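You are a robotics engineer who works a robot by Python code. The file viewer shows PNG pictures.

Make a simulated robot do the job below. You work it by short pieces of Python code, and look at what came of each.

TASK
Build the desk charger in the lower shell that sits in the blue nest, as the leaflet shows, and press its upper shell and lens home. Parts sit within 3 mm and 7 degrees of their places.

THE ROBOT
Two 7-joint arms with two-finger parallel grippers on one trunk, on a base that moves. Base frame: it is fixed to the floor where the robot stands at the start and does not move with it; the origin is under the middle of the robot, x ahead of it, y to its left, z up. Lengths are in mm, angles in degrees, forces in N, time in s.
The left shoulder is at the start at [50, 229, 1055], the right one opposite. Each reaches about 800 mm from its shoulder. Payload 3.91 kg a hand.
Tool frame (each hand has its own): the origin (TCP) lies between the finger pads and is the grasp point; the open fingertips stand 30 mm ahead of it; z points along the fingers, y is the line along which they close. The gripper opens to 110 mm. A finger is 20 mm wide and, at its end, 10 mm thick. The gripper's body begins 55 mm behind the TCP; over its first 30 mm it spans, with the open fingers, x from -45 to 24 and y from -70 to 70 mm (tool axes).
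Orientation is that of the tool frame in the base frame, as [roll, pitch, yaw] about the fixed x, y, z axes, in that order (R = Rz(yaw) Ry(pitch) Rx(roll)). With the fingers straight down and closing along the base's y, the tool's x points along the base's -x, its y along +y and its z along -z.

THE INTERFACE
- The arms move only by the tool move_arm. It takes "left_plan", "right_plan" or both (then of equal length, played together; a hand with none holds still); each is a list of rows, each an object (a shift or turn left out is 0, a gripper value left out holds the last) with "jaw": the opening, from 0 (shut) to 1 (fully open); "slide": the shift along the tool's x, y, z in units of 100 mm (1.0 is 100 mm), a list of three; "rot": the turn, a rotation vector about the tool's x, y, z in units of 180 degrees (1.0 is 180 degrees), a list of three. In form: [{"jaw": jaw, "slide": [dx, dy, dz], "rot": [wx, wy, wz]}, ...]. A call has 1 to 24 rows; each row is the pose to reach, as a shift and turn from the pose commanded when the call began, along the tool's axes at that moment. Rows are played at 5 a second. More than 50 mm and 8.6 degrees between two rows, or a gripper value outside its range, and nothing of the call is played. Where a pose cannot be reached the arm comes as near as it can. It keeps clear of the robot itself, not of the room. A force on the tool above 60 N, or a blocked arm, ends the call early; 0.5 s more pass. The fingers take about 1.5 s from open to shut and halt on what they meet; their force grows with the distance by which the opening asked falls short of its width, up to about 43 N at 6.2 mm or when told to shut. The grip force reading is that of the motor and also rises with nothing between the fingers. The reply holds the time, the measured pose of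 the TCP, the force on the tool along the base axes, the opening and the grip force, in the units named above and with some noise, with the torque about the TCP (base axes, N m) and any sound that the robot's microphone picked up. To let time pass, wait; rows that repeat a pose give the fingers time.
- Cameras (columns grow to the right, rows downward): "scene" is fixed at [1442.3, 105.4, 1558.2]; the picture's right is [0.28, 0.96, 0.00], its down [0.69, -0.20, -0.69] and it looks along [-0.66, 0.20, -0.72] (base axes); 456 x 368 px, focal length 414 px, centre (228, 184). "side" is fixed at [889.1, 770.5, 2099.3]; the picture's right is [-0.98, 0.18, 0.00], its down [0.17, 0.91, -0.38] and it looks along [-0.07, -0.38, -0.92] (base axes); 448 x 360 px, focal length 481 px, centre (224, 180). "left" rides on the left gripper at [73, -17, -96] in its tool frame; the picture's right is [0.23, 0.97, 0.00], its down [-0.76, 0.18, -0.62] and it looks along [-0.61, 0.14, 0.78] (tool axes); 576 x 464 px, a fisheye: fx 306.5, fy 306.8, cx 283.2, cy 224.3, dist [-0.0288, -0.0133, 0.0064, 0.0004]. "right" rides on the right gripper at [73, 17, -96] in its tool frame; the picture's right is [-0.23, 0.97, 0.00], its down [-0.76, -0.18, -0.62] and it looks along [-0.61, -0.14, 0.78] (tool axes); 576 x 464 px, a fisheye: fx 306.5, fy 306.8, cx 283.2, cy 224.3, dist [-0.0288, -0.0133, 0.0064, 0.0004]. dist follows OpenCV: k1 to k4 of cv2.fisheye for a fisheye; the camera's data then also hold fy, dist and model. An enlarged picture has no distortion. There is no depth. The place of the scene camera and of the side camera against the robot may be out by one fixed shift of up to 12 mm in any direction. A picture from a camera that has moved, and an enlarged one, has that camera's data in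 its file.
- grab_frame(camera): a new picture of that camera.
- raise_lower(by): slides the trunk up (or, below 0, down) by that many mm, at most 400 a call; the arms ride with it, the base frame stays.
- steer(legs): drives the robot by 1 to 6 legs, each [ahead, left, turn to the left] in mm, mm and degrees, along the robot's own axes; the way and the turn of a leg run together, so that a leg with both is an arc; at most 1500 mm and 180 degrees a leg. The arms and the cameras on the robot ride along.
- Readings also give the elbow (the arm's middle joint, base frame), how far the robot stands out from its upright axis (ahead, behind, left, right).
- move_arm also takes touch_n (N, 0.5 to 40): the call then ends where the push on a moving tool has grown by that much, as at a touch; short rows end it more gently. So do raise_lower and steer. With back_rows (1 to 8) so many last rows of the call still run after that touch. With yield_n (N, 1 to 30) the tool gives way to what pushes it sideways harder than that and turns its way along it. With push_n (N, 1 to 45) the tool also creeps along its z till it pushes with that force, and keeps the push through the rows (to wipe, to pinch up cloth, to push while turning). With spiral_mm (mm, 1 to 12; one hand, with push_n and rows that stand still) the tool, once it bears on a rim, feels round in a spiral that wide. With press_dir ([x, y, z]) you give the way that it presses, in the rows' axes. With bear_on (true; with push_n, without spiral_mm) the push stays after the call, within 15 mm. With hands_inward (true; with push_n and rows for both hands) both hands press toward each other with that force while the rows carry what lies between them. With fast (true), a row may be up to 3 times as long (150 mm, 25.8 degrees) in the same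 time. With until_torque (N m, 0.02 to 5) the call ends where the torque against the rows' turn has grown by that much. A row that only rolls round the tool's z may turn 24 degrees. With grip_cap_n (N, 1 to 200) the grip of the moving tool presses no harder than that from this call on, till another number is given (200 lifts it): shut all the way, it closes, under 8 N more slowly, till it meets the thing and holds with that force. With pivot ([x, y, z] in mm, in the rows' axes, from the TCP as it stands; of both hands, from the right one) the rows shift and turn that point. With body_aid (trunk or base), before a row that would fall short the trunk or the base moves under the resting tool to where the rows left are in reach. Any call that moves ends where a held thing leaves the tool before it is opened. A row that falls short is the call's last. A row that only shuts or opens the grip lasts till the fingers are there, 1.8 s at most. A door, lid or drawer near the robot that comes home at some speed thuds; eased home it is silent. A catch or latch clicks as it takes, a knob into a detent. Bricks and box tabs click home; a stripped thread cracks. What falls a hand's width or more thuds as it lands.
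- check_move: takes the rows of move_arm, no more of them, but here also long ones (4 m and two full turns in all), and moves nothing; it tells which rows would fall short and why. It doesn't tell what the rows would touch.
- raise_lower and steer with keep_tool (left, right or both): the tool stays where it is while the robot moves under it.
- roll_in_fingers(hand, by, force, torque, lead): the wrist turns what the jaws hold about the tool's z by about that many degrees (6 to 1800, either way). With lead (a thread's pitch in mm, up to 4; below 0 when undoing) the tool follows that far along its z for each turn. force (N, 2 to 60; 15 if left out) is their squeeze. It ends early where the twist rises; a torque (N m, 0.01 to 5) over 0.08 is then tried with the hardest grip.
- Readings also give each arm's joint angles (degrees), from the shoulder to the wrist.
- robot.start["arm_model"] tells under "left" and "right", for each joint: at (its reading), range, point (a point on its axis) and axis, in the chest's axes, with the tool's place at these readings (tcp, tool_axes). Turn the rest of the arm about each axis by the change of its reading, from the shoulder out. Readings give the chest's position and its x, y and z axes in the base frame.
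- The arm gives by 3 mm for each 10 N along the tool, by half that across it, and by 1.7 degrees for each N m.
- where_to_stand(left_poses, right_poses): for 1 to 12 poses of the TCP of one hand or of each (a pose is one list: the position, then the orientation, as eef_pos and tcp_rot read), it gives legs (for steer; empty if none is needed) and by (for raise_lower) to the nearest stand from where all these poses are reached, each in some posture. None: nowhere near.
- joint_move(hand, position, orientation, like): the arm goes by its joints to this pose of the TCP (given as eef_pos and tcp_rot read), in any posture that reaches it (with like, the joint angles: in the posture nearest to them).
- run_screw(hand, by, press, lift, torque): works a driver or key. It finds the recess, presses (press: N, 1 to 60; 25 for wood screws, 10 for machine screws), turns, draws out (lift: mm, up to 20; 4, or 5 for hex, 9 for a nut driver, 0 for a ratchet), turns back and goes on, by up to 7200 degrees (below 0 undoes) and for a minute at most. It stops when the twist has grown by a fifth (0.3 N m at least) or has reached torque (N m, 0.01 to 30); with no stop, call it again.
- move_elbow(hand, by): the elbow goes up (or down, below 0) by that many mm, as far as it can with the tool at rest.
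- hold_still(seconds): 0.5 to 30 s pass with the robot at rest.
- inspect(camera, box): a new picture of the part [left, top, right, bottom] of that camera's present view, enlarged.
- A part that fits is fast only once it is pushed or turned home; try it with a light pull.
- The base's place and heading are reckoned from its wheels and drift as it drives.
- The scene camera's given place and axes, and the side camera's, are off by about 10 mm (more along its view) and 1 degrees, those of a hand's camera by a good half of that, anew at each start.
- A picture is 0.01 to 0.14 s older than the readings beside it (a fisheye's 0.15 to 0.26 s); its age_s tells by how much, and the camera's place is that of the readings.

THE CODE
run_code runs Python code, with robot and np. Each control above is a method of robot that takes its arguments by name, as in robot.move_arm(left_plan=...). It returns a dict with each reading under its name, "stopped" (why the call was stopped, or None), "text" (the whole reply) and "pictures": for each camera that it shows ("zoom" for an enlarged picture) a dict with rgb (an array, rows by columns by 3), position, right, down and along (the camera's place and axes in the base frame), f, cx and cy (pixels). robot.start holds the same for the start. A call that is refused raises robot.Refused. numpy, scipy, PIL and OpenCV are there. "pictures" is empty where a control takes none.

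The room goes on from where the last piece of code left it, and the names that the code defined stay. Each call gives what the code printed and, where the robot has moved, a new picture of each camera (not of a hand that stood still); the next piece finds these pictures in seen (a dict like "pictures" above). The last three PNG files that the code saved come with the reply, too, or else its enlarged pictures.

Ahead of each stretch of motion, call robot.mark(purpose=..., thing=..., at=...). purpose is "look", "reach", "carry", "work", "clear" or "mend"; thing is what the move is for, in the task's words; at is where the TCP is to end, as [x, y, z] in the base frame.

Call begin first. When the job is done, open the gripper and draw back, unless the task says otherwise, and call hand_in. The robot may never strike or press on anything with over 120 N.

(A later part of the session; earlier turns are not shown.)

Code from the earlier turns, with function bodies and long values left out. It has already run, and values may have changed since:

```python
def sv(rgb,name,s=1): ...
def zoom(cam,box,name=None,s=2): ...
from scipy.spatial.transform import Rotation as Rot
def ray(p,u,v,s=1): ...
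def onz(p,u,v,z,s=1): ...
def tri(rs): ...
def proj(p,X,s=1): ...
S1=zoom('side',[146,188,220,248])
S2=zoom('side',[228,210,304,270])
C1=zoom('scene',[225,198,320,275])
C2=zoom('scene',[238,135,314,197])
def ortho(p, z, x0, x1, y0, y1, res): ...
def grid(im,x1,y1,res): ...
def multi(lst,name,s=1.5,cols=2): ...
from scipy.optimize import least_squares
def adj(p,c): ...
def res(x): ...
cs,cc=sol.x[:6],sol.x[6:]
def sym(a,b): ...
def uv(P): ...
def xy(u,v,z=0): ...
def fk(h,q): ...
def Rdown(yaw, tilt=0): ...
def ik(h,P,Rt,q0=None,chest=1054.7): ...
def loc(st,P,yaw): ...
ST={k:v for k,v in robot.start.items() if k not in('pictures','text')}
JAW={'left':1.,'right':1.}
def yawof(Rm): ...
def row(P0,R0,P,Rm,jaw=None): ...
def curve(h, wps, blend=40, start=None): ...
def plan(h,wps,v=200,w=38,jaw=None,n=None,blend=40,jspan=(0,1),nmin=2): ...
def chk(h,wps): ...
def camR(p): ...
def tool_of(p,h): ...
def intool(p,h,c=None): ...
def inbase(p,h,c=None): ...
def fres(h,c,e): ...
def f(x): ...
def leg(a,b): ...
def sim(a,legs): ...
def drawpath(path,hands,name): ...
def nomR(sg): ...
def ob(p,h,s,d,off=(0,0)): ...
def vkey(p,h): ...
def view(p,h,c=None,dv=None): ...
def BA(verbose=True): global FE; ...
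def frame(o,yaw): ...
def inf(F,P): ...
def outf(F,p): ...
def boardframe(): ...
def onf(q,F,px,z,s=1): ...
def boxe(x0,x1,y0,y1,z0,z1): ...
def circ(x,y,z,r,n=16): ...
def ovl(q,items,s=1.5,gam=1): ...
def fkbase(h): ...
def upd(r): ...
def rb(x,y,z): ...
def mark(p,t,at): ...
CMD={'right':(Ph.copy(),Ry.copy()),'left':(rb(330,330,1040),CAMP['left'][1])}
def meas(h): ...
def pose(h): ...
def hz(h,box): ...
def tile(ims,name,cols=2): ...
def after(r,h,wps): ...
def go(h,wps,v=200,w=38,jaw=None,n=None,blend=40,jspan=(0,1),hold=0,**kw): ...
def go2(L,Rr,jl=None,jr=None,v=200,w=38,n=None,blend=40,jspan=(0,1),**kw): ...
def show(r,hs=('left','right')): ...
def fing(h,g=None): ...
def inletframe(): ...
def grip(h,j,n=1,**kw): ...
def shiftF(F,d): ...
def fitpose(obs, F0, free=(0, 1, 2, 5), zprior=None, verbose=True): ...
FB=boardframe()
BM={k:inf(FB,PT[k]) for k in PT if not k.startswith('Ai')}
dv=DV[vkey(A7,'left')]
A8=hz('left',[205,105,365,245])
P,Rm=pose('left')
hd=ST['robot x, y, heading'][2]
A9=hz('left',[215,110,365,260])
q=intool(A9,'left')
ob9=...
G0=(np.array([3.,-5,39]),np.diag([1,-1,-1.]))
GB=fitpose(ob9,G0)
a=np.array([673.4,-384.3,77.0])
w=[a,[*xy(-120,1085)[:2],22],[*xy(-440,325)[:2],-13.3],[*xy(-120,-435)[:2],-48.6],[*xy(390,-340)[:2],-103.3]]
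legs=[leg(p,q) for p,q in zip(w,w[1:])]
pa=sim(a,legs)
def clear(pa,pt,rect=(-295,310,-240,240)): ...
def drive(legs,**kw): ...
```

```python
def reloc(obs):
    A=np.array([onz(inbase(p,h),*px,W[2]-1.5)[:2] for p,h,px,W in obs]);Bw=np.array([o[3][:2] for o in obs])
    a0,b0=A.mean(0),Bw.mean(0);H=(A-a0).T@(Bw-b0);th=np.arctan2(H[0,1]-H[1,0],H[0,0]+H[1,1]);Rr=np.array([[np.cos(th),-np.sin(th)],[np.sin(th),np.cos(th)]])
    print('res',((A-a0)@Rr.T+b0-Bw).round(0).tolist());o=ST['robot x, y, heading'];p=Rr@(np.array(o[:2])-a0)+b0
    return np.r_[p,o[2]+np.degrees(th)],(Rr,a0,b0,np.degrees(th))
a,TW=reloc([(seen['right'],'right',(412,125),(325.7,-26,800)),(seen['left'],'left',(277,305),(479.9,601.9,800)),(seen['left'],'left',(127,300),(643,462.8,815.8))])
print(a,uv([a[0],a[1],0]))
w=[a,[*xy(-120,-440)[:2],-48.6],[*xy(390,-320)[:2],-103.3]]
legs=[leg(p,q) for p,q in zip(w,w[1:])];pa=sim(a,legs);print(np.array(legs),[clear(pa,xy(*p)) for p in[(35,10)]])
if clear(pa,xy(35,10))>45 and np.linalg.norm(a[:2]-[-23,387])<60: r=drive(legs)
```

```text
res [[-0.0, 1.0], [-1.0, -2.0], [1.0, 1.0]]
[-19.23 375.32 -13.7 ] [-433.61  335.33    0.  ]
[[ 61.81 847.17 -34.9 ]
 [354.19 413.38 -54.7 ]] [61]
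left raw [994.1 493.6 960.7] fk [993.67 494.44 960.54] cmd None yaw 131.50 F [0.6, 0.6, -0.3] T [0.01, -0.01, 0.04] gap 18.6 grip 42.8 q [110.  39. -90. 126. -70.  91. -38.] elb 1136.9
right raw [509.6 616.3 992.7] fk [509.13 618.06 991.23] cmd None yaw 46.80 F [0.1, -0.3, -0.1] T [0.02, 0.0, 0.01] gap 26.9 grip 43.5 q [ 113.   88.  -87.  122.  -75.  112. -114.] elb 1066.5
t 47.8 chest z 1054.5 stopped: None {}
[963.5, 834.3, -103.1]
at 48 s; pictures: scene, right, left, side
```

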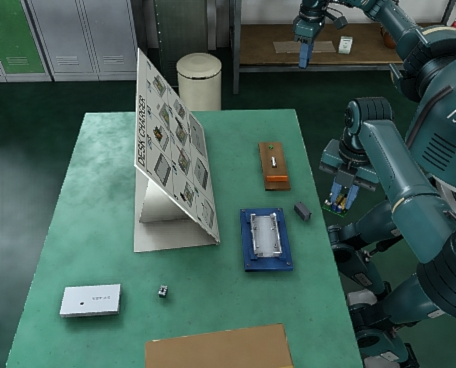

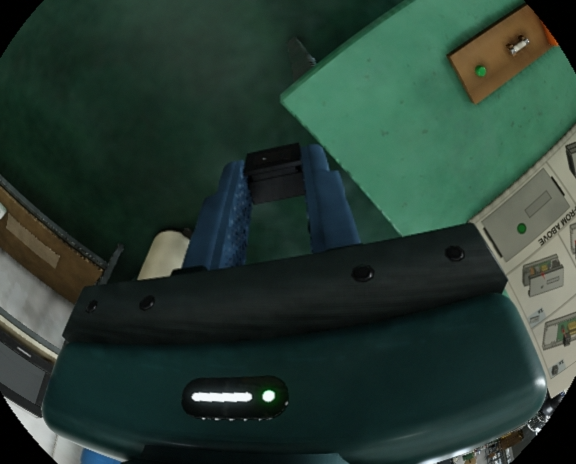

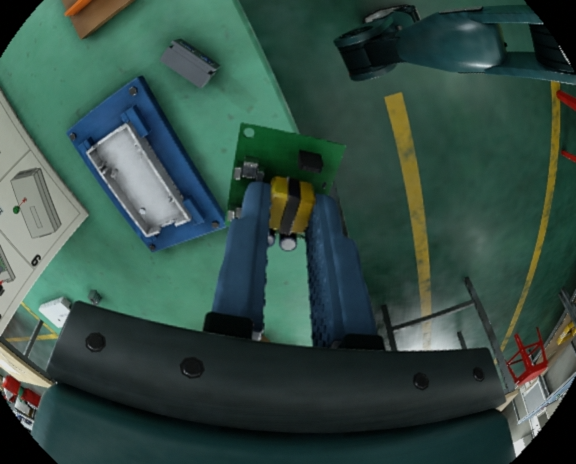

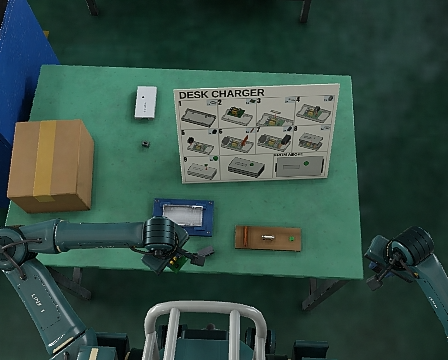

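```python
N0=hz('left',[60,70,235,255]);sv(ovl(N0,[],2.2,.8),'a.png')
a,TW=reloc([(seen['right'],'right',(281,96),(479.9,601.9,800)),(seen['right'],'right',(482,71),(643,462.8,815.8)),(seen['left'],'left',(133,91),(862.7,403.6,814.6)),(seen['left'],'left',(73,136),(843,320.6,814.8)),(seen['left'],'left',(152,248),(989.9,285.8,814.7)),(seen['left'],'left',(216,224),(1009.6,368.9,814.2))])
print(a,uv([a[0],a[1],0]))
l=leg(a,[*xy(390,-200)[:2],-103.3]);print(l)
r=drive([l])
```

```text
res [[-1.0, 2.0], [-3.0, -0.0], [0.0, -0.0], [1.0, 0.0], [2.0, -2.0], [1.0, 1.0]]
[ 935.56  826.57 -102.83] [ 391.75 -323.47    0.  ]
[123.46139721329094, -2.26308610176052, -0.4716225826618512]
left raw [960.7 369.8 959.5] fk [960.21 371.5  961.05] cmd None yaw 130.90 F [-0.4, 0.0, -1.3] T [0.01, -0.02, -0.03] gap 18.6 grip 43.0 q [110.  39. -90. 126. -71.  91. -38.] elb 1140.7
right raw [477.3 498.7 990.5] fk [476.94 500.12 991.84] cmd None yaw 46.30 F [0.7, 0.1, -0.1] T [0.0, 0.01, -0.03] gap 26.9 grip 42.7 q [ 113.   88.  -87.  122.  -75.  112. -114.] elb 1067.3
t 49.3 chest z 1055.1 stopped: None {}
[926.7, 712.4, -104.0]
at 49 s; pictures: scene, right, left, side, a.png
```

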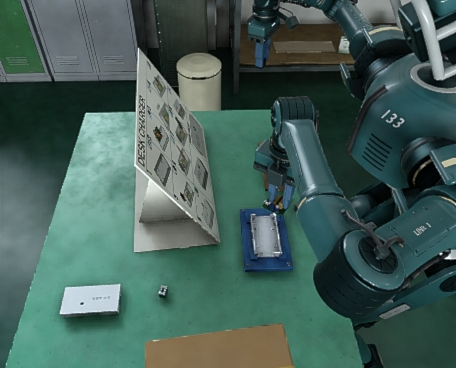

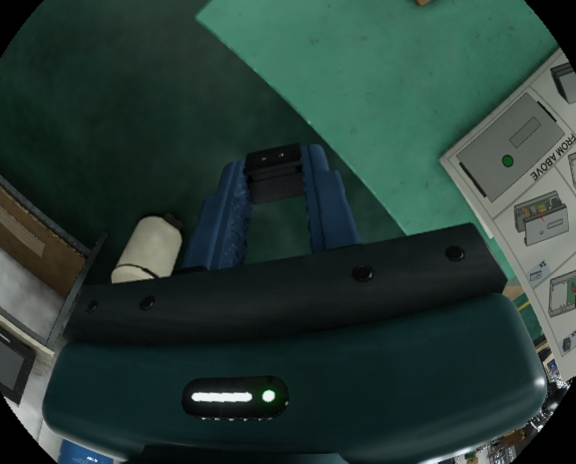

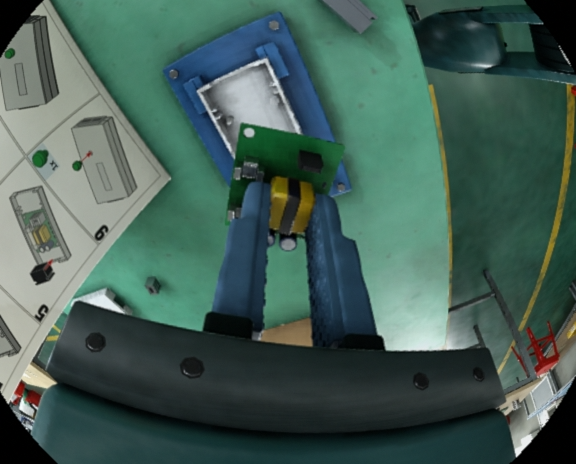

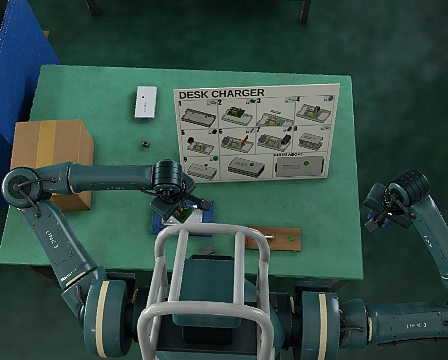

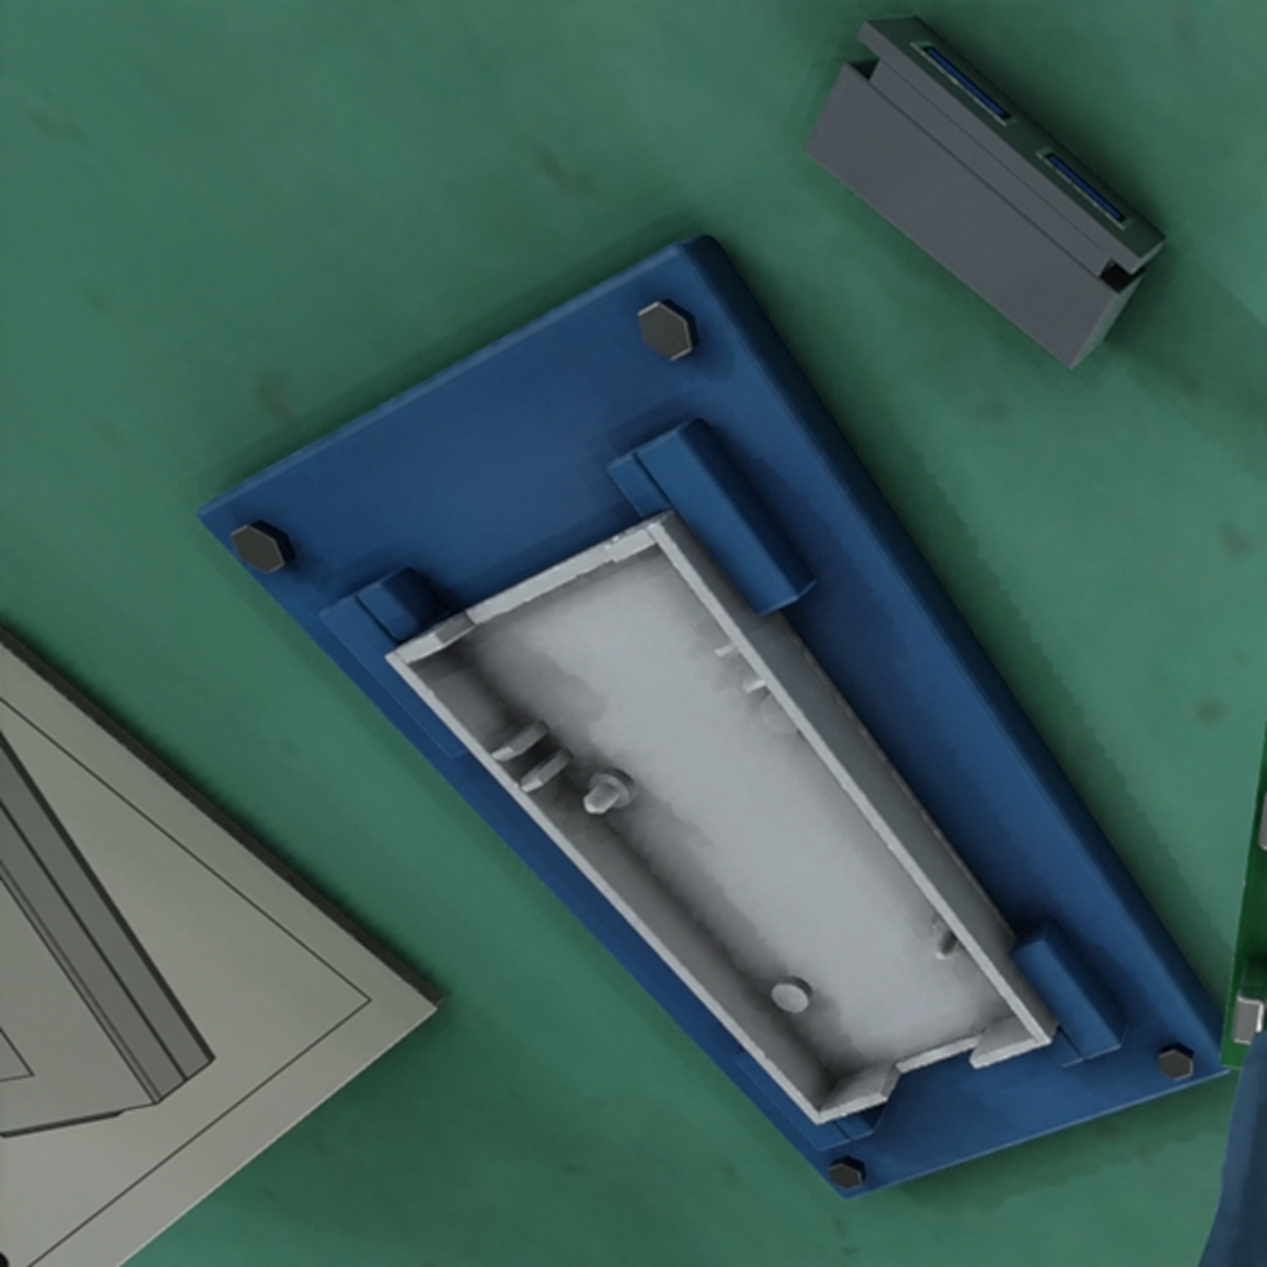

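```python
N1=hz('left',[160,8,360,200]);N1b=hz('left',[188,50,312,165])
sv(ovl(N1,[],2,1),'a.png');sv(ovl(N1b,[],2,1.3),'b.png')
```

```text
at 49 s; pictures: a.png, b.png
```

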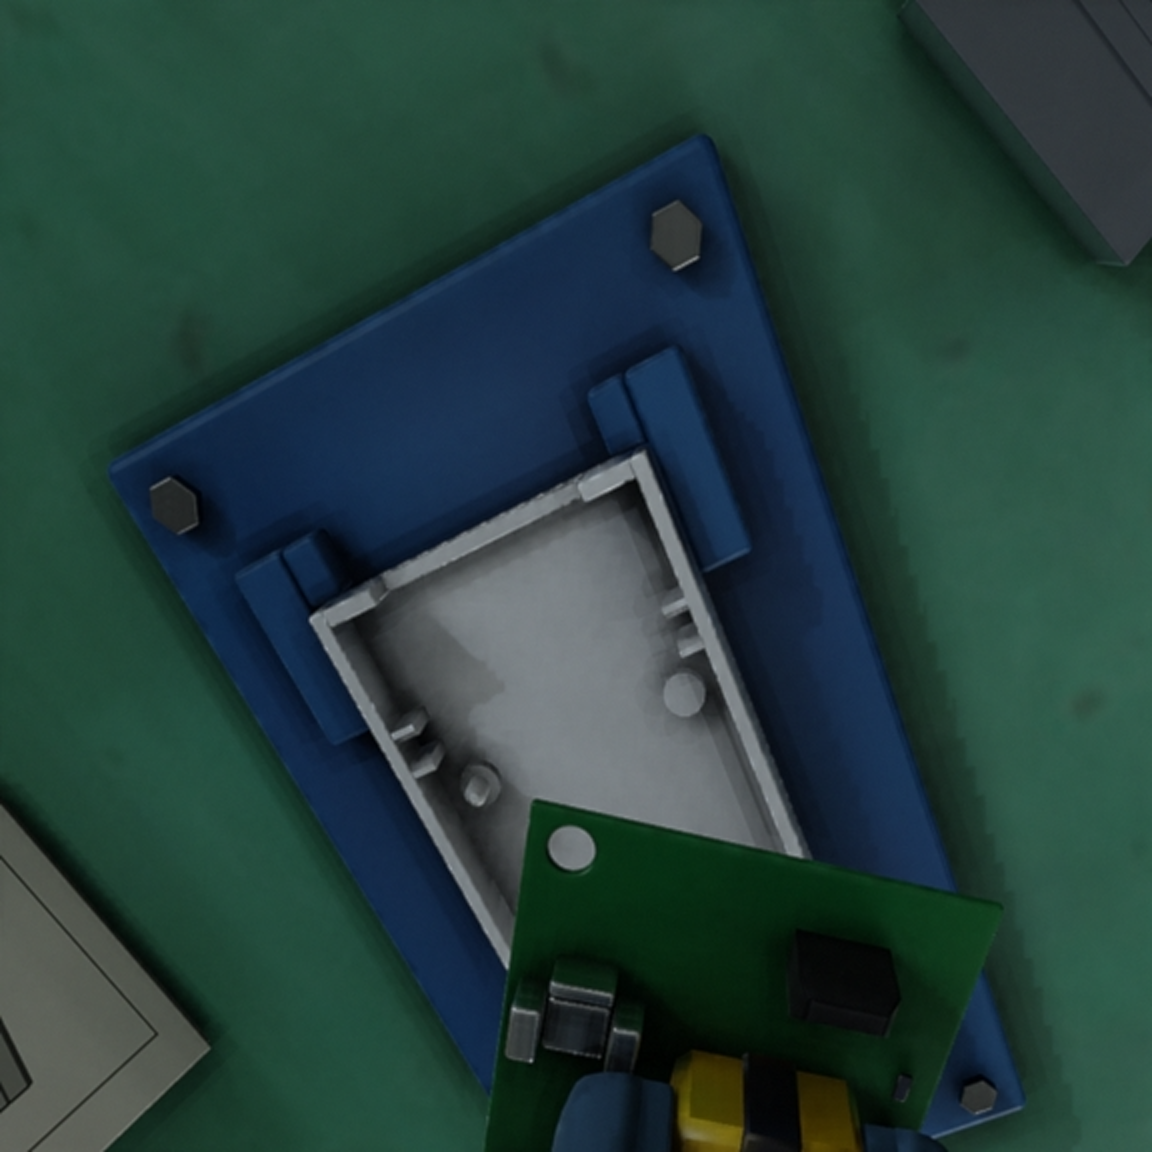

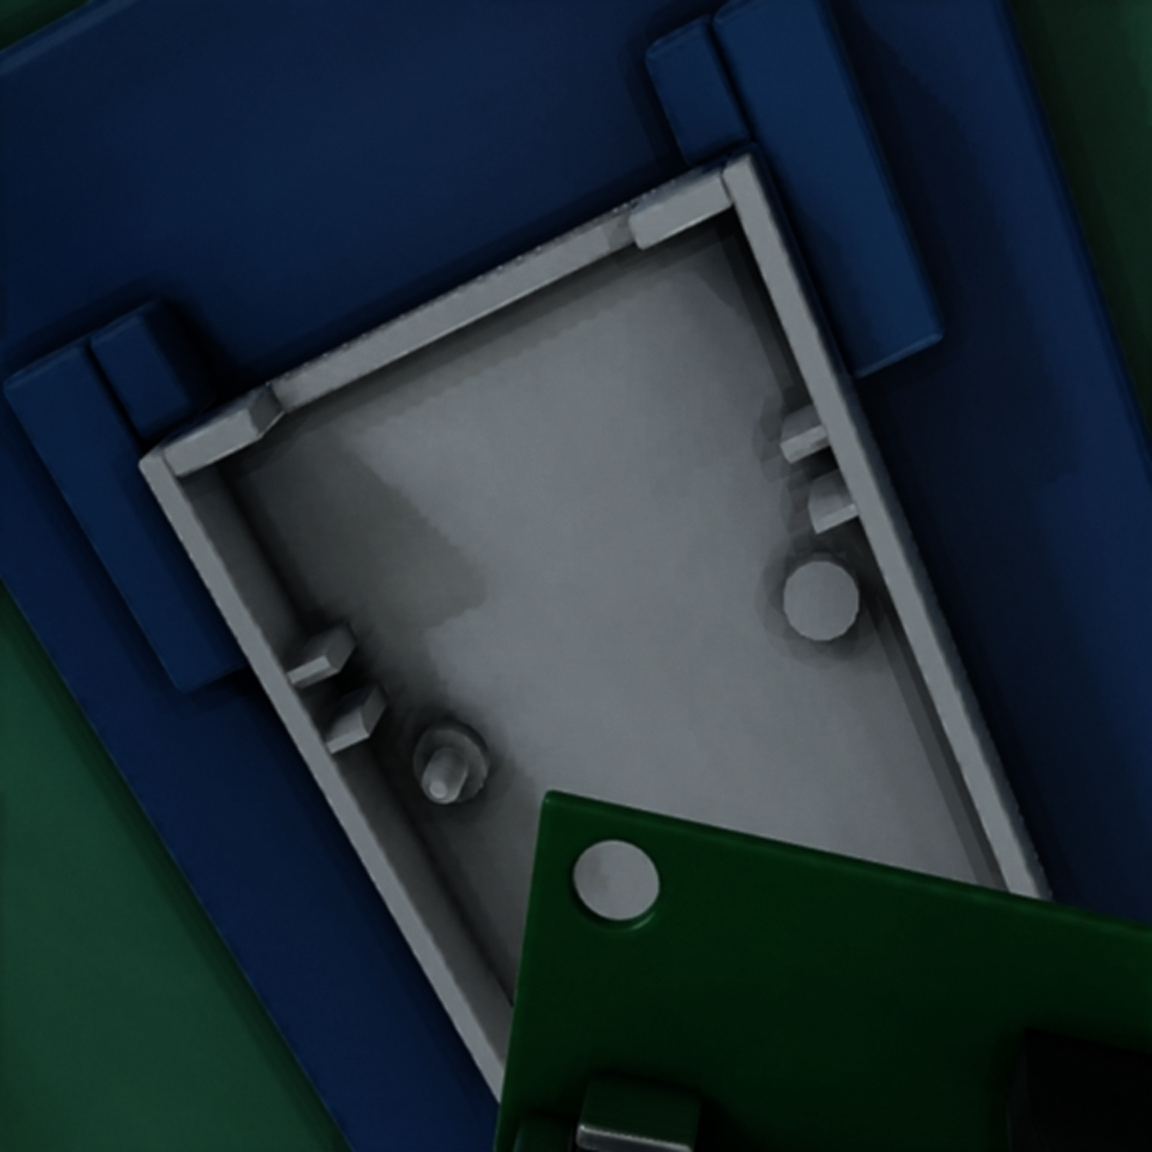

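```python
def SM(x):
    bx,by,bz,ox,oy,L_,W_,cx,zb,zp,hx,hy=x
    return dict(bpp=(ox+bx,oy+by,bz),bpm=(ox+bx,oy-by,bz),bmp=(ox-bx,oy+by,bz),bmm=(ox-bx,oy-by,bz),cpp=(L_,W_,0),cpm=(L_,-W_,0),cmp=(-L_,W_,0),cmm=(-L_,-W_,0),
      smp=(cx-hx,hy,zb),spm=(cx+hx,-hy,zb),ppp=(cx+hx,hy,zp),pmm=(cx-hx,-hy,zp))
SV=[(adj(S1,cs),2.5,0,dict(bpp=(972,225),bpm=(946,664),bmp=(169,190),bmm=(124,629),cpp=(855,273),cpm=(836,570),cmp=(267,248),cmm=(239,545),smp=(401,315),spm=(651,524),pmm=(381,505))),
 (adj(C1,cc),2.5,0,dict(bpp=(225,150),bpm=(653,138),bmp=(288,802),bmm=(766,786),cpp=(308,196),cpm=(602,186),cmp=(360,670),cmm=(679,660),smp=(395,577),spm=(572,355),ppp=(369,341),pmm=(609,548))),
 (view(N0,'left'),2.2,1,dict(bpp=(258,548),bpm=(665,331),bmp=(846,1173),bmm=(1175,1062),cpp=(386,657),cpm=(668,511),cmp=(818,1123),cmm=(1051,1041),smp=(789,995),ppp=(592,806),pmm=(942,952))),
 (view(N1,'left'),2,2,dict(bpp=(173,506),bpm=(675,235),bmm=(978,1096),cpp=(309,620),cpm=(645,449),spm=(684,694),ppp=(476,797))),
 (view(N1b,'left'),2,2,dict(cpp=(138,461),cpm=(751,152),spm=(821,601),ppp=(439,789)))]
def fr(x):return (np.array(x[:3]),Rot.from_euler('xyz',[x[4],x[5],x[3]],degrees=True).as_matrix())
def f(x):
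    M=SM(x[:12]);r=[]
    for q,s_,g,d in SV:
        F=fr(x[12+6*g:18+6*g]);r.append((proj(q,[outf(F,M[k]) for k in d])-np.array(list(d.values()))/s_).ravel()/.8)
    r.append([(x[10]-25.08)/.08,(x[11]-19.5)/.08,x[22]/.2,x[23]/.2,x[28]/.2,x[29]/.2,(x[20]-x[26])/1]);return np.concatenate(r)
s=least_squares(f,np.r_[75.5,42.6,-10,0,0,55,28.7,-5,-7.5,-1,25,19.5, 926,345,824.6,166.7,0,0, 955,352,823,166.4,0,0, 945,350,823,166,0,0]);print(s.cost,len(s.fun),s.x[:12],s.x[12:].reshape(3,6),sep='\n')
SP=s.x[:12];SMD={k:np.array(v) for k,v in SM(SP).items()};FSW=fr(s.x[12:18]);FS0=fr(s.x[18:24]);FS=fr(s.x[24:30])
q=view(N1b,'left');print('usb notch',[onf(q,FS,p,0,2) for p in[(251,441),(641,250),(243,418),(629,222),(180,477),(732,206)]])
print('ribs',[onf(q,FS,p,-1,2) for p in[(290,675),(295,688),(328,660),(328,740),(332,752),(365,725),(785,450),(790,463),(813,520),(817,533)]])
q=view(N0,'left');print('inlet notch',[onf(q,FS0,p,0,2.2) for p in[(885,1098),(975,1067)]])
for a_,b_ in[((260,338),(457,660)),((247,452),(580,650)),((840,330),(364,194)),((826,516),(546,189))]:print(inf(FSW,tri([ray(adj(S1,cs),*a_,2.5),ray(adj(C1,cc),*b_,2.5)])[0]))
```

```text
31.657337566055745
97
[ 75.53  42.66 -10.05   0.04   0.15  54.83  28.95  -4.9   -7.31  -1.28  24.94  19.44]
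[[926.19 344.87 824.51 166.7    0.06  -0.1 ]
 [952.51 353.41 825.17 166.54   0.21   0.03]
 [953.2  350.88 825.05 166.68   0.05  -0.02]]
usb notch [array([52.4, 19.1,  0. ]), array([ 52.22, -17.87,   0.  ]), array([54.19, 18.76,  0.  ]), array([ 54.37, -17.87,   0.  ]), array([52.35, 26.26,  0.  ]), array([ 52.14, -26.02,   0.  ])]
ribs [array([34.31, 26.69, -1.  ]), array([33.15, 26.88, -1.  ]), array([34.11, 22.83, -1.  ]), array([27.97, 26.55, -1.  ]), array([26.88, 26.78, -1.  ]), array([27.82, 22.72, -1.  ]), array([ 33.88, -22.32,  -1.  ]), array([ 32.79, -22.29,  -1.  ]), array([ 27.85, -22.24,  -1.  ]), array([ 26.75, -22.13,  -1.  ])]
inlet notch [array([-54.86,  12.09,   0.  ]), array([-55.  ,  -9.98,   0.  ])]
[-54.18  11.03   0.9 ]
[-54.16 -11.24   2.39]
[52.97 17.39  1.94]
[ 52.75 -18.24   1.84]
at 49 s; pictures: none, as the robot has not moved
```

```python
def toolfor(F,G): Rm=F[1]@G[1].T;return F[0]-Rm@G[0],Rm
def level(F):return frame(F[0],yawof(F[1]))
FS=level(FS)
def at(F,p,yaw=0):return (outf(F,p),F[1]@Rot.from_euler('z',yaw,degrees=True).as_matrix())
T1=toolfor(at(FS,(-4.9,0,30)),GB);T2=toolfor(at(FS,(-4.9,0,5)),GB)
mark('carry','circuit board',toolfor(at(FS,(-4.9,0,-5.7)),GB)[0])
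r=go('left',[T1,T2],v=110,blend=20,hold=1)
SHL=boxe(-54.83,54.83,-28.95,28.95,0,0)+boxe(-52.3,52.3,-26.4,26.4,0,0)+circ(20.05,19.45,-1.3,.8)+circ(-29.85,-19.45,-1.3,.8)
N2=hz('left',[200,35,400,215]);sv(ovl(view(N2,'left'),[(FS,SHL,(255,0,0))],2.3,.8),'a.png')
C8=zoom('scene',[225,190,310,275],'b.png',2)
```

```text
left raw [963.3 354.7 868.8] fk [962.84 354.11 869.44] cmd [962.44 353.86 868.9 ] yaw 166.40 F [-0.1, 0.3, -0.7] T [0.01, -0.01, 0.0] gap 18.6 grip 43.4 q [ 102.   40. -102.  127.  -84.   81.   -4.] elb 1103.6
t 51.3 chest z 1054.1 stopped: None {}
at 51 s; pictures: scene, left, side, a.png, b.png
```

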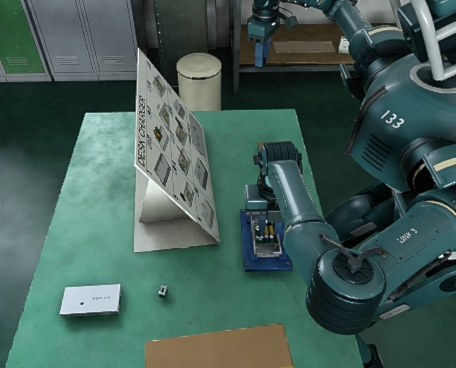

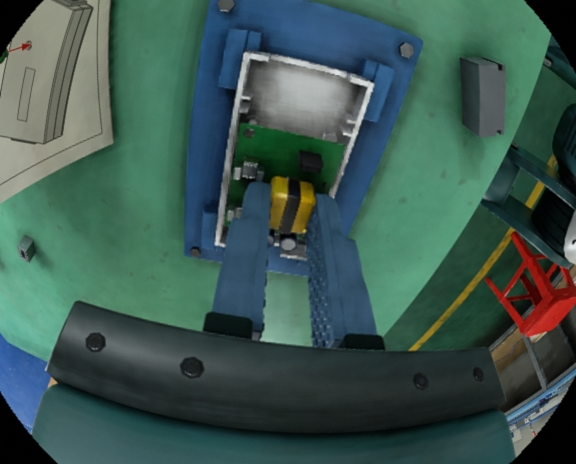

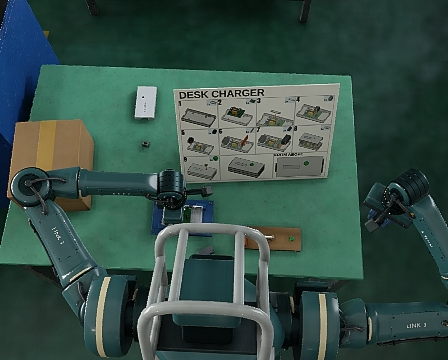

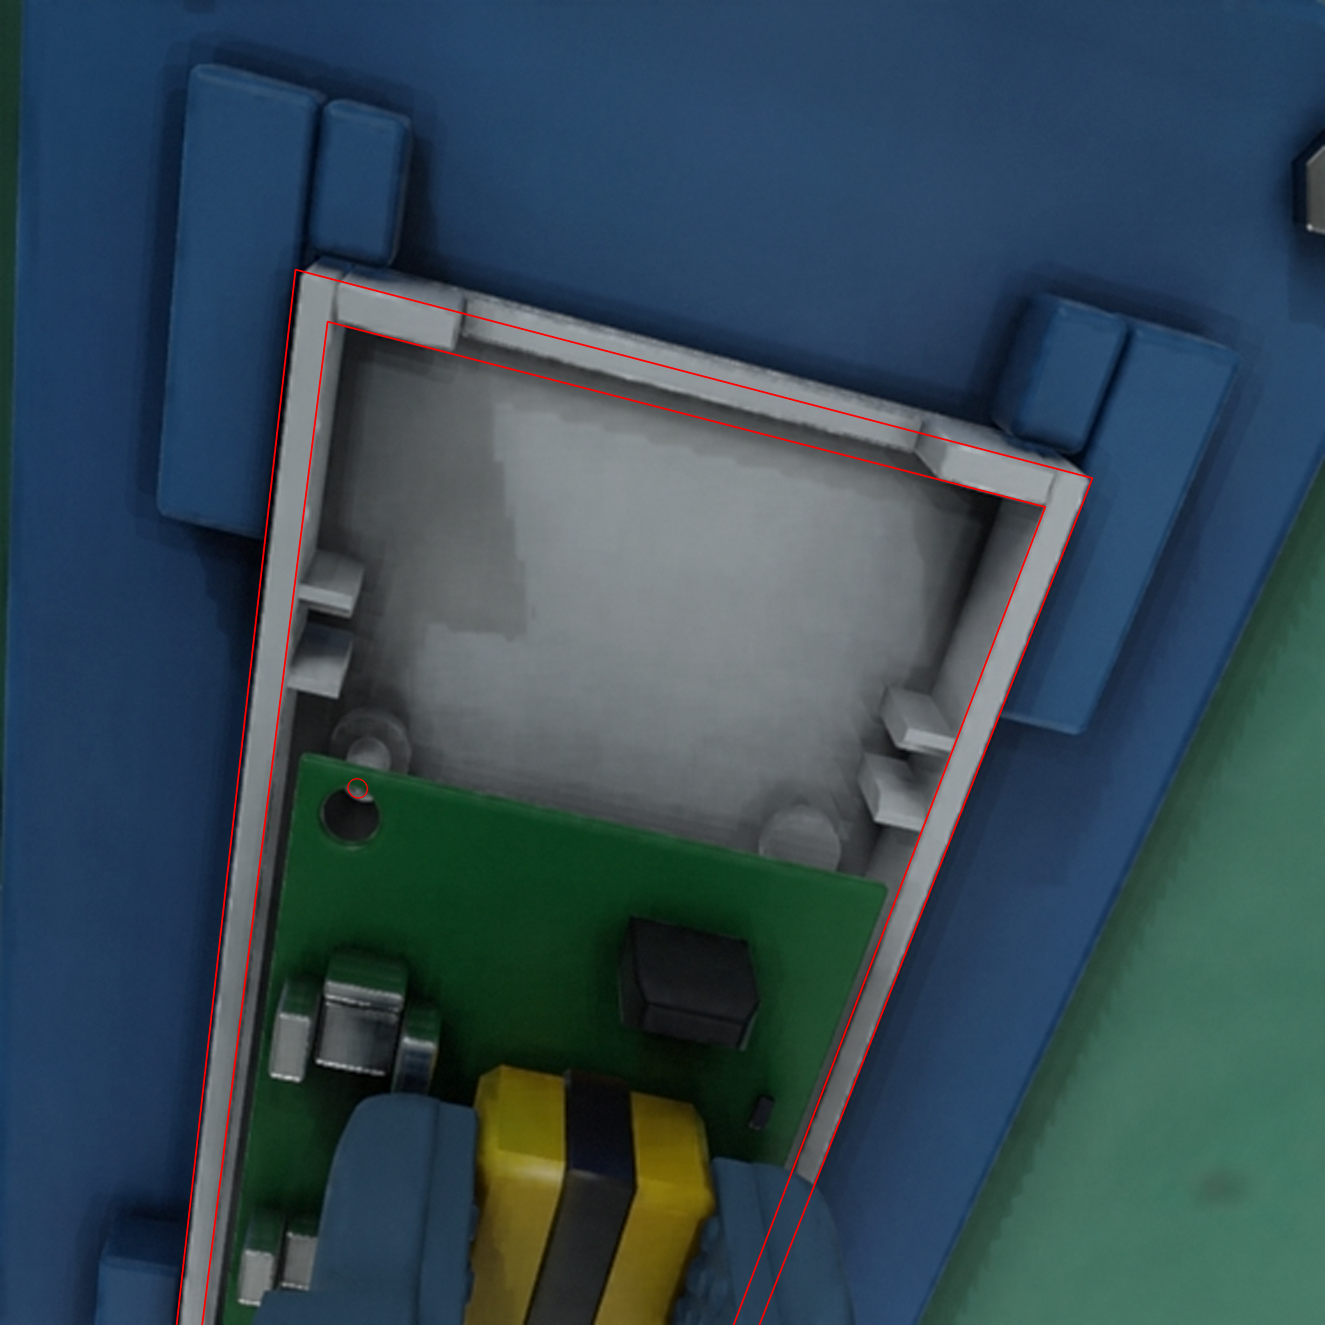

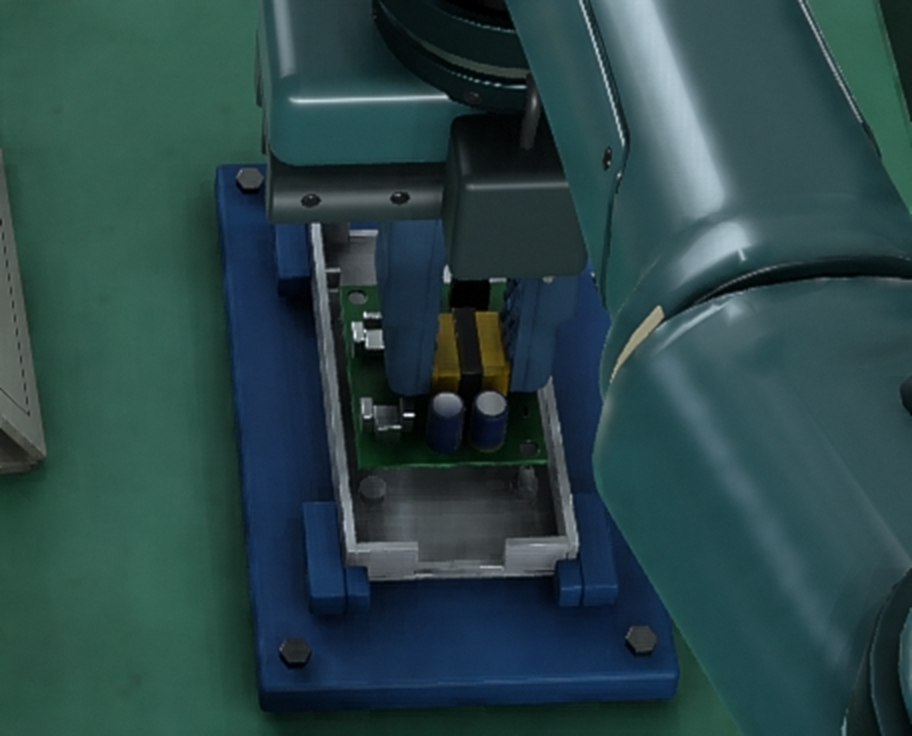

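```python
q=view(N2,'left')
Fn=fitpose([(q,SMD[k],np.array(p)/2.3) for k,p in dict(cpp=(299,273),cpm=(1089,480),spm=(799,845),ppp=(357,790)).items()]+[(q,(20.05,19.45,-7.3),np.array((370,748))/2.3)],FS,zprior=(FS[0][2],.3))
UB0=hz('left',[440,45,530,150]);HS0=hz('left',[8,228,48,268])
def lower(h,T,over=1.5,step=1.5,touch=4,fine=None,**kw):
    P0,R0=pose(h);d=np.array(T[0])-P0;L_=-d[2]+over;n=int(np.ceil(L_/step));rows=[]
    for i in range(1,n+1):
        z=L_*i/n;f=min(1,i/2);rows.append(row(P0,R0,P0+[d[0]*f,d[1]*f,-z],T[1]))
    rows+=[rows[-1]]
    r=upd(robot.move_arm(**{h+'_plan':rows},touch_n=touch,**kw));z0=P0[2]
    CMD[h]=(np.array([T[0][0],T[0][1],T[0][2]-over]),T[1]) if not r.get('stopped') else None
    show(r,[h]);return r
fk0=fkbase('left')[0];T=toolfor(at(Fn,(-4.9,0,-5.7)),GB);print(T[0],pose('left')[0])
r=lower('left',T,over=1.2,step=1.7,touch=4);print('sank',fk0-fkbase('left')[0])
N3=hz('left',[200,45,400,225]);sv(ovl(N3,[],2,.8),'a.png')
C8=zoom('scene',[225,190,310,275],'b.png',2)
```

```text
fit [953.17 350.91 824.13] yaw 166.66 tilt [0. 0.] rms 2.63 max 4.8
[962.41 353.88 857.27] [962.44 353.86 868.9 ]
left raw [963.3 354.3 856.7] fk [963.06 353.54 856.71] cmd [962.41 353.88 856.07] yaw 166.40 F [-0.2, 0.0, 1.0] T [-0.03, -0.03, -0.01] gap 18.6 grip 42.8 q [ 101.   39. -103.  126.  -87.   80.   -4.] elb 1096.2
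t 53.3 chest z 1054.1 stopped: None {}
sank [-0.21  0.58 12.73]
at 53 s; pictures: scene, left, side, a.png, b.png
```

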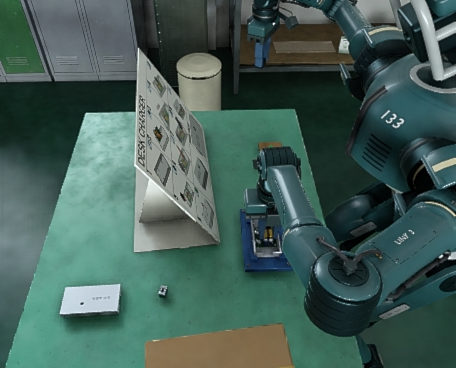

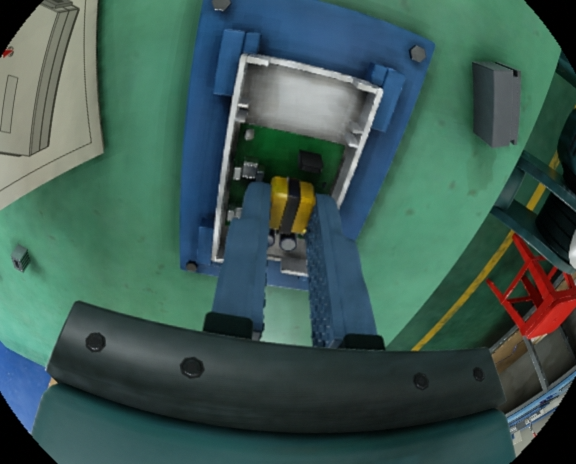

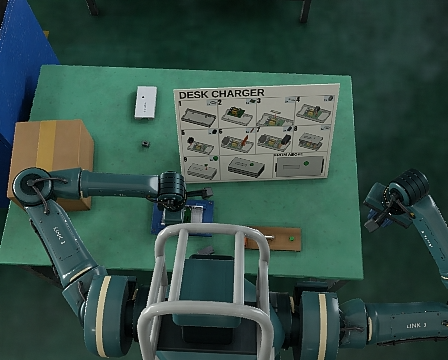

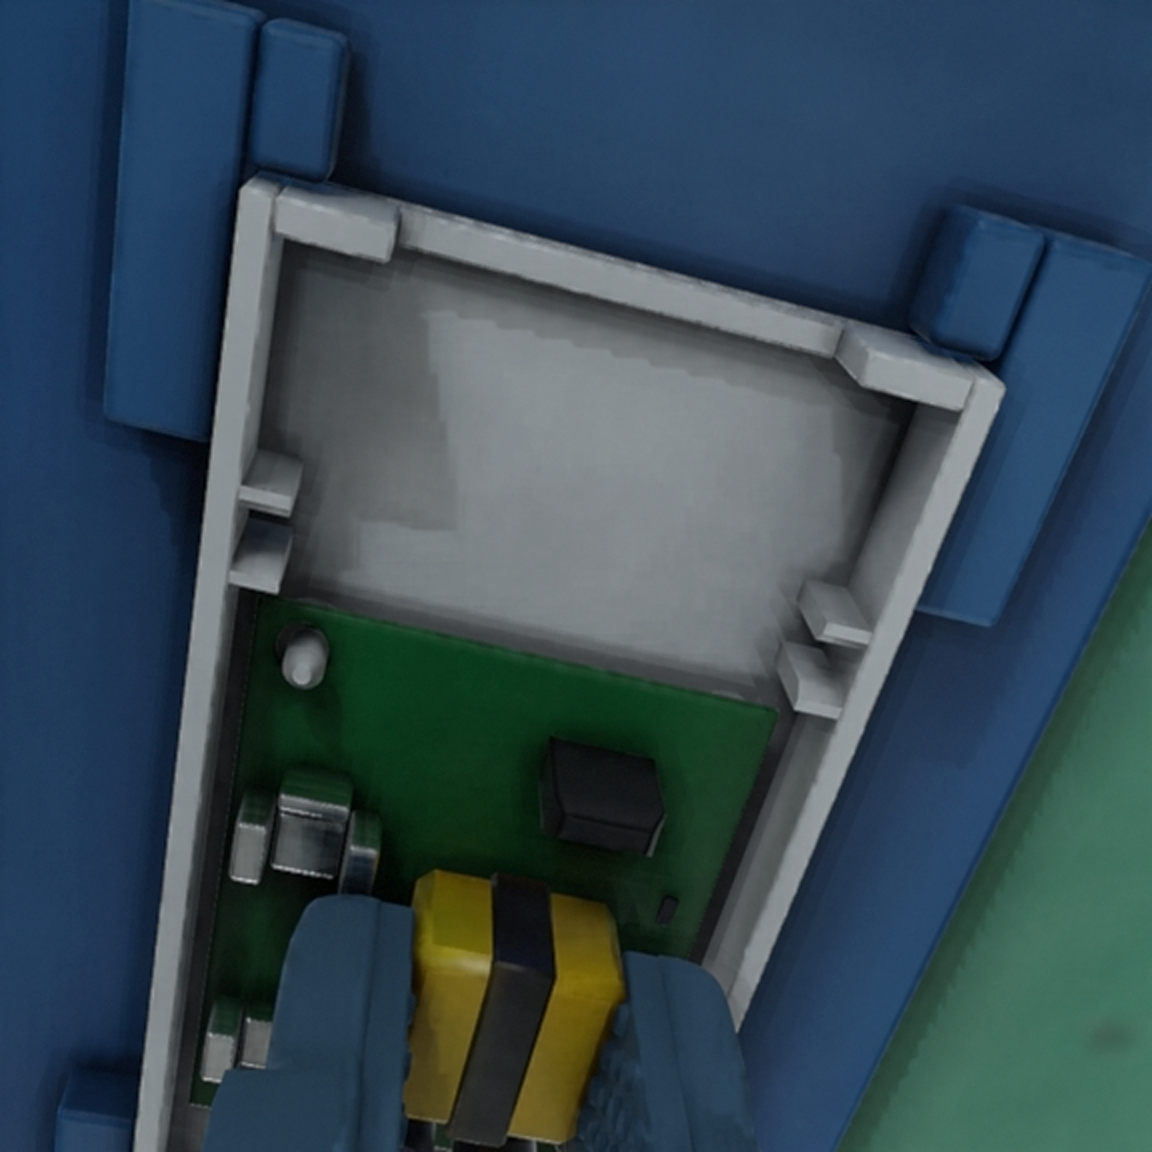

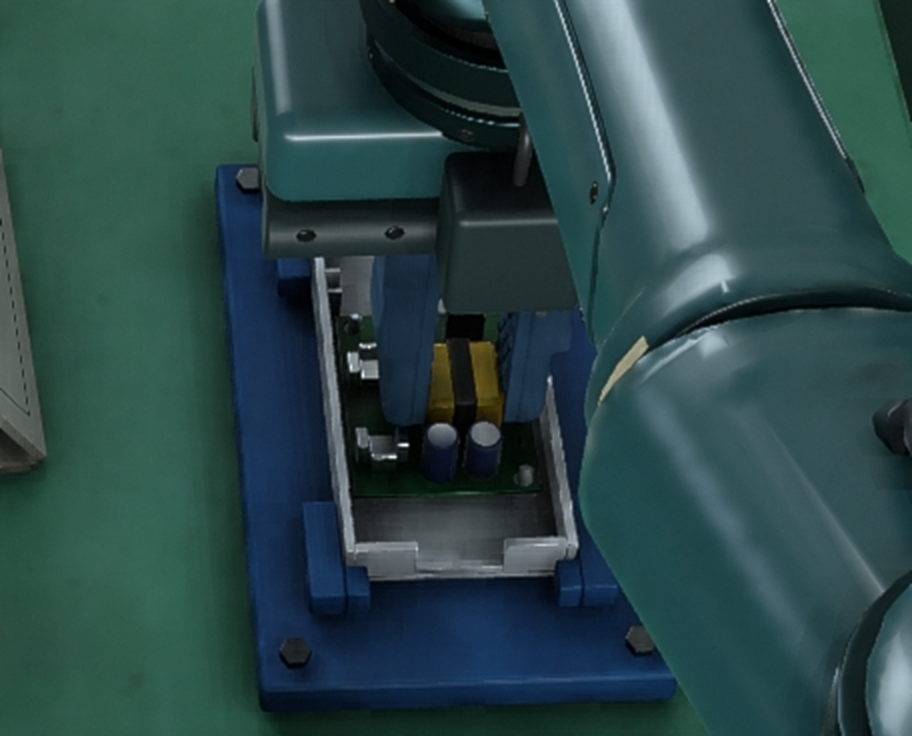

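```python
P,Rm=pose('left');mark('work','circuit board',P-[0,0,1.5])
r=go('left',[(P-[0,0,1.5],Rm)],n=2,hold=2)
N4=hz('left',[200,45,400,225]);sv(ovl(view(N4,'left'),[(Fn,SHL,(255,0,0))],2,.8),'a.png')
```

```text
left raw [963.2 354.4 856.6] fk [963.   353.37 856.89] cmd [962.41 353.88 854.57] yaw 166.40 F [-0.2, -0.2, 5.9] T [-0.01, -0.09, -0.01] gap 18.6 grip 42.6 q [ 101.   39. -103.  126.  -87.   80.   -4.] elb 1096.2
t 54.2 chest z 1054.2 stopped: None {'left_mean force': [1.27, -0.1, 4.99], 'right_mean force': [0.1, -0.2, 0.13]}
at 54 s; pictures: scene, side, a.png
```

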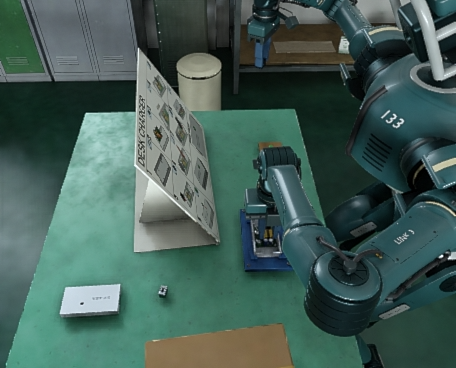

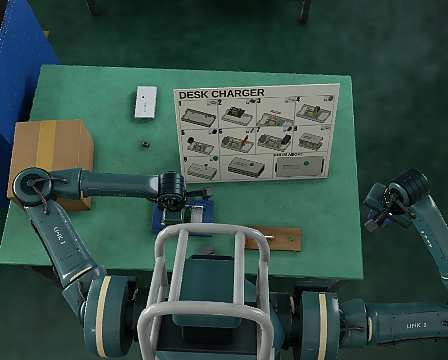

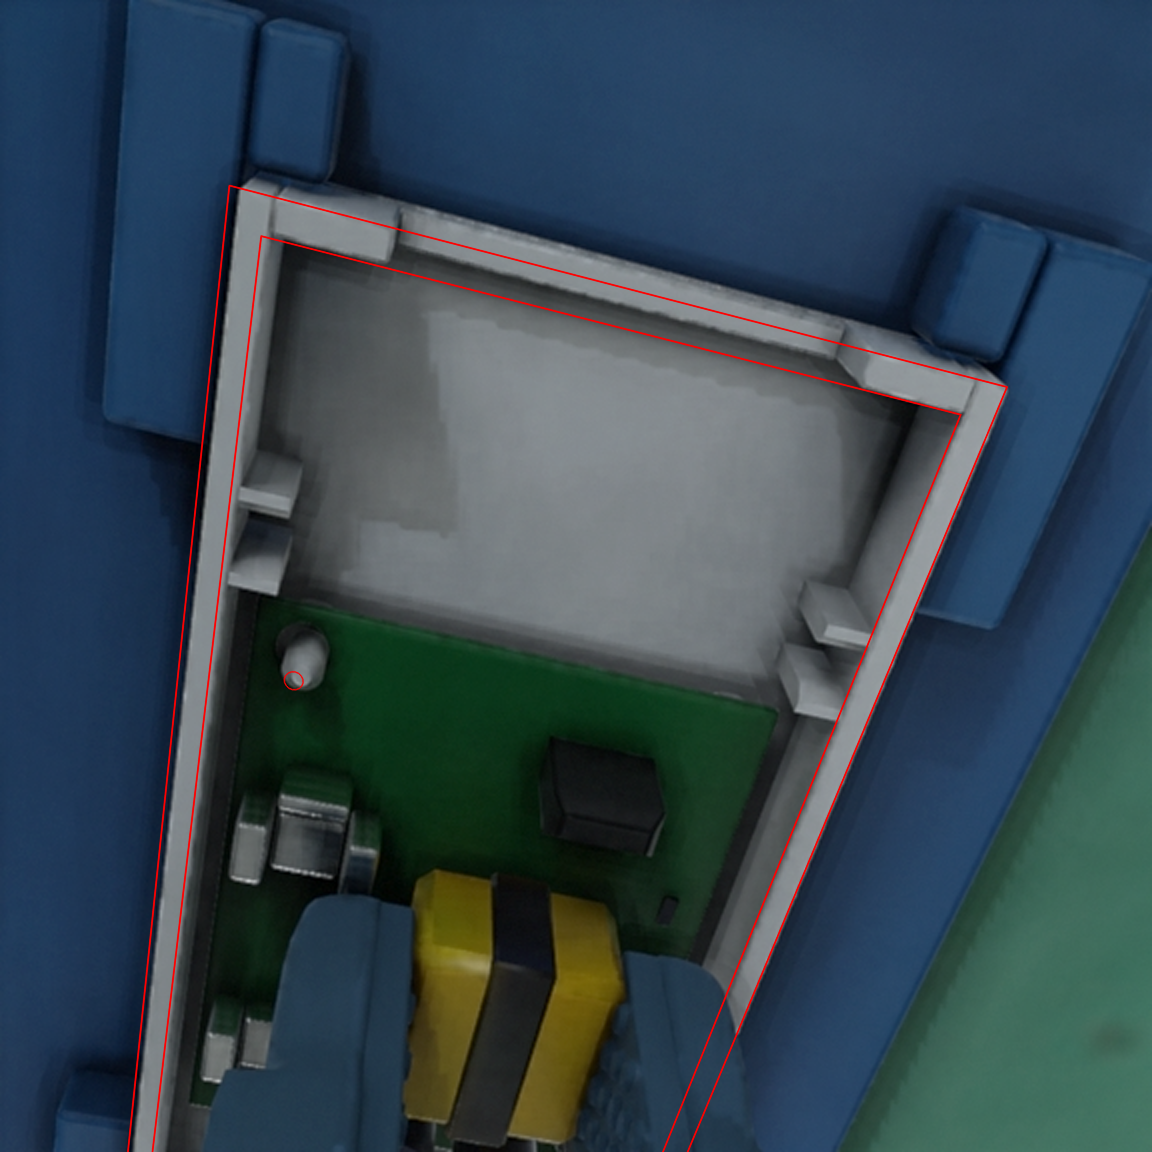

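```python
def comp(T,G):return (T[0]+T[1]@G[0],T[1]@G[1])
P,Rm=pose('left');FBs=level(comp((np.r_[P[:2],856.15],Rm),GB));FS=(np.r_[Fn[0][:2],823.0],Fn[1]);print(FBs[0],yawof(FBs[1]),inf(FS,FBs[0]))
def w2o(Pw):return outf(FS,inf(level(FSW),Pw))
e=[tri([ray(adj(S2,cs),*a_,2.5),ray(adj(C2,cc),*b_,2.5)])[0] for a_,b_ in[((540,401),(546,428)),((649,405),(531,351))]];print(e)
Pf=w2o((e[0]+e[1])/2-[0,0,3.4]);print(Pf)
mark('clear','circuit board',P+[0,0,40])
r=upd(robot.move_arm(left_plan=[{'jaw':27/110,'slide':[0,0,-.012]}]*2));JAW['left']=27/110;CMD['left']=(P+[0,0,1.2],Rm);show(r,['left'])
Rf=Rdown(yawof(FS[1])+90);mark('reach','fuse',Pf+[0,0,30])
r=go('left',[(P+[0,0,60],Rm),(Pf+[0,0,95],Rf),(Pf+[0,0,58],Rf)],v=200,blend=30,jaw=46/110,jspan=(.3,.45),hold=1)
F1=hz('left',[215,110,365,245]);sv(ovl(view(F1,'left'),[(frame(Pf,yawof(FS[1])),boxe(-16,16,-3.4,3.4,0,0),(255,0,0))],2,.8),'a.png')
C8=zoom('scene',[235,200,300,275],'b.png',2)
```

```text
[957.94 349.78 817.31] 166.6636136590031 [-4.9  -0.   -5.69]
[array([715.24, 445.5 , 819.13]), array([695.6 , 449.98, 819.1 ])]
[732.46 453.94 814.2 ]
left raw [961.9 356.5 856.3] fk [963.03 355.54 856.71] cmd [962.41 353.88 855.77] yaw 166.40 F [1.6, 4.4, 2.7] T [0.07, -0.01, 0.04] gap 26.3 grip 0.1 q [ 101.   39. -103.  127.  -87.   80.   -4.] elb 1096.2
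t 54.8 chest z 1054.1 stopped: None {}
left raw [733.6 454.6 872.2] fk [733.48 454.98 872.48] cmd [732.46 453.94 872.2 ] yaw -103.30 F [0.0, 0.5, 0.4] T [-0.02, -0.02, 0.03] gap 45.6 grip 0.0 q [ 109.  -10. -103.   97.  -73.   72.  103.] elb 1151.9
t 58.3 chest z 1056.3 stopped: None {}
at 58 s; pictures: scene, left, side, a.png, b.png
```

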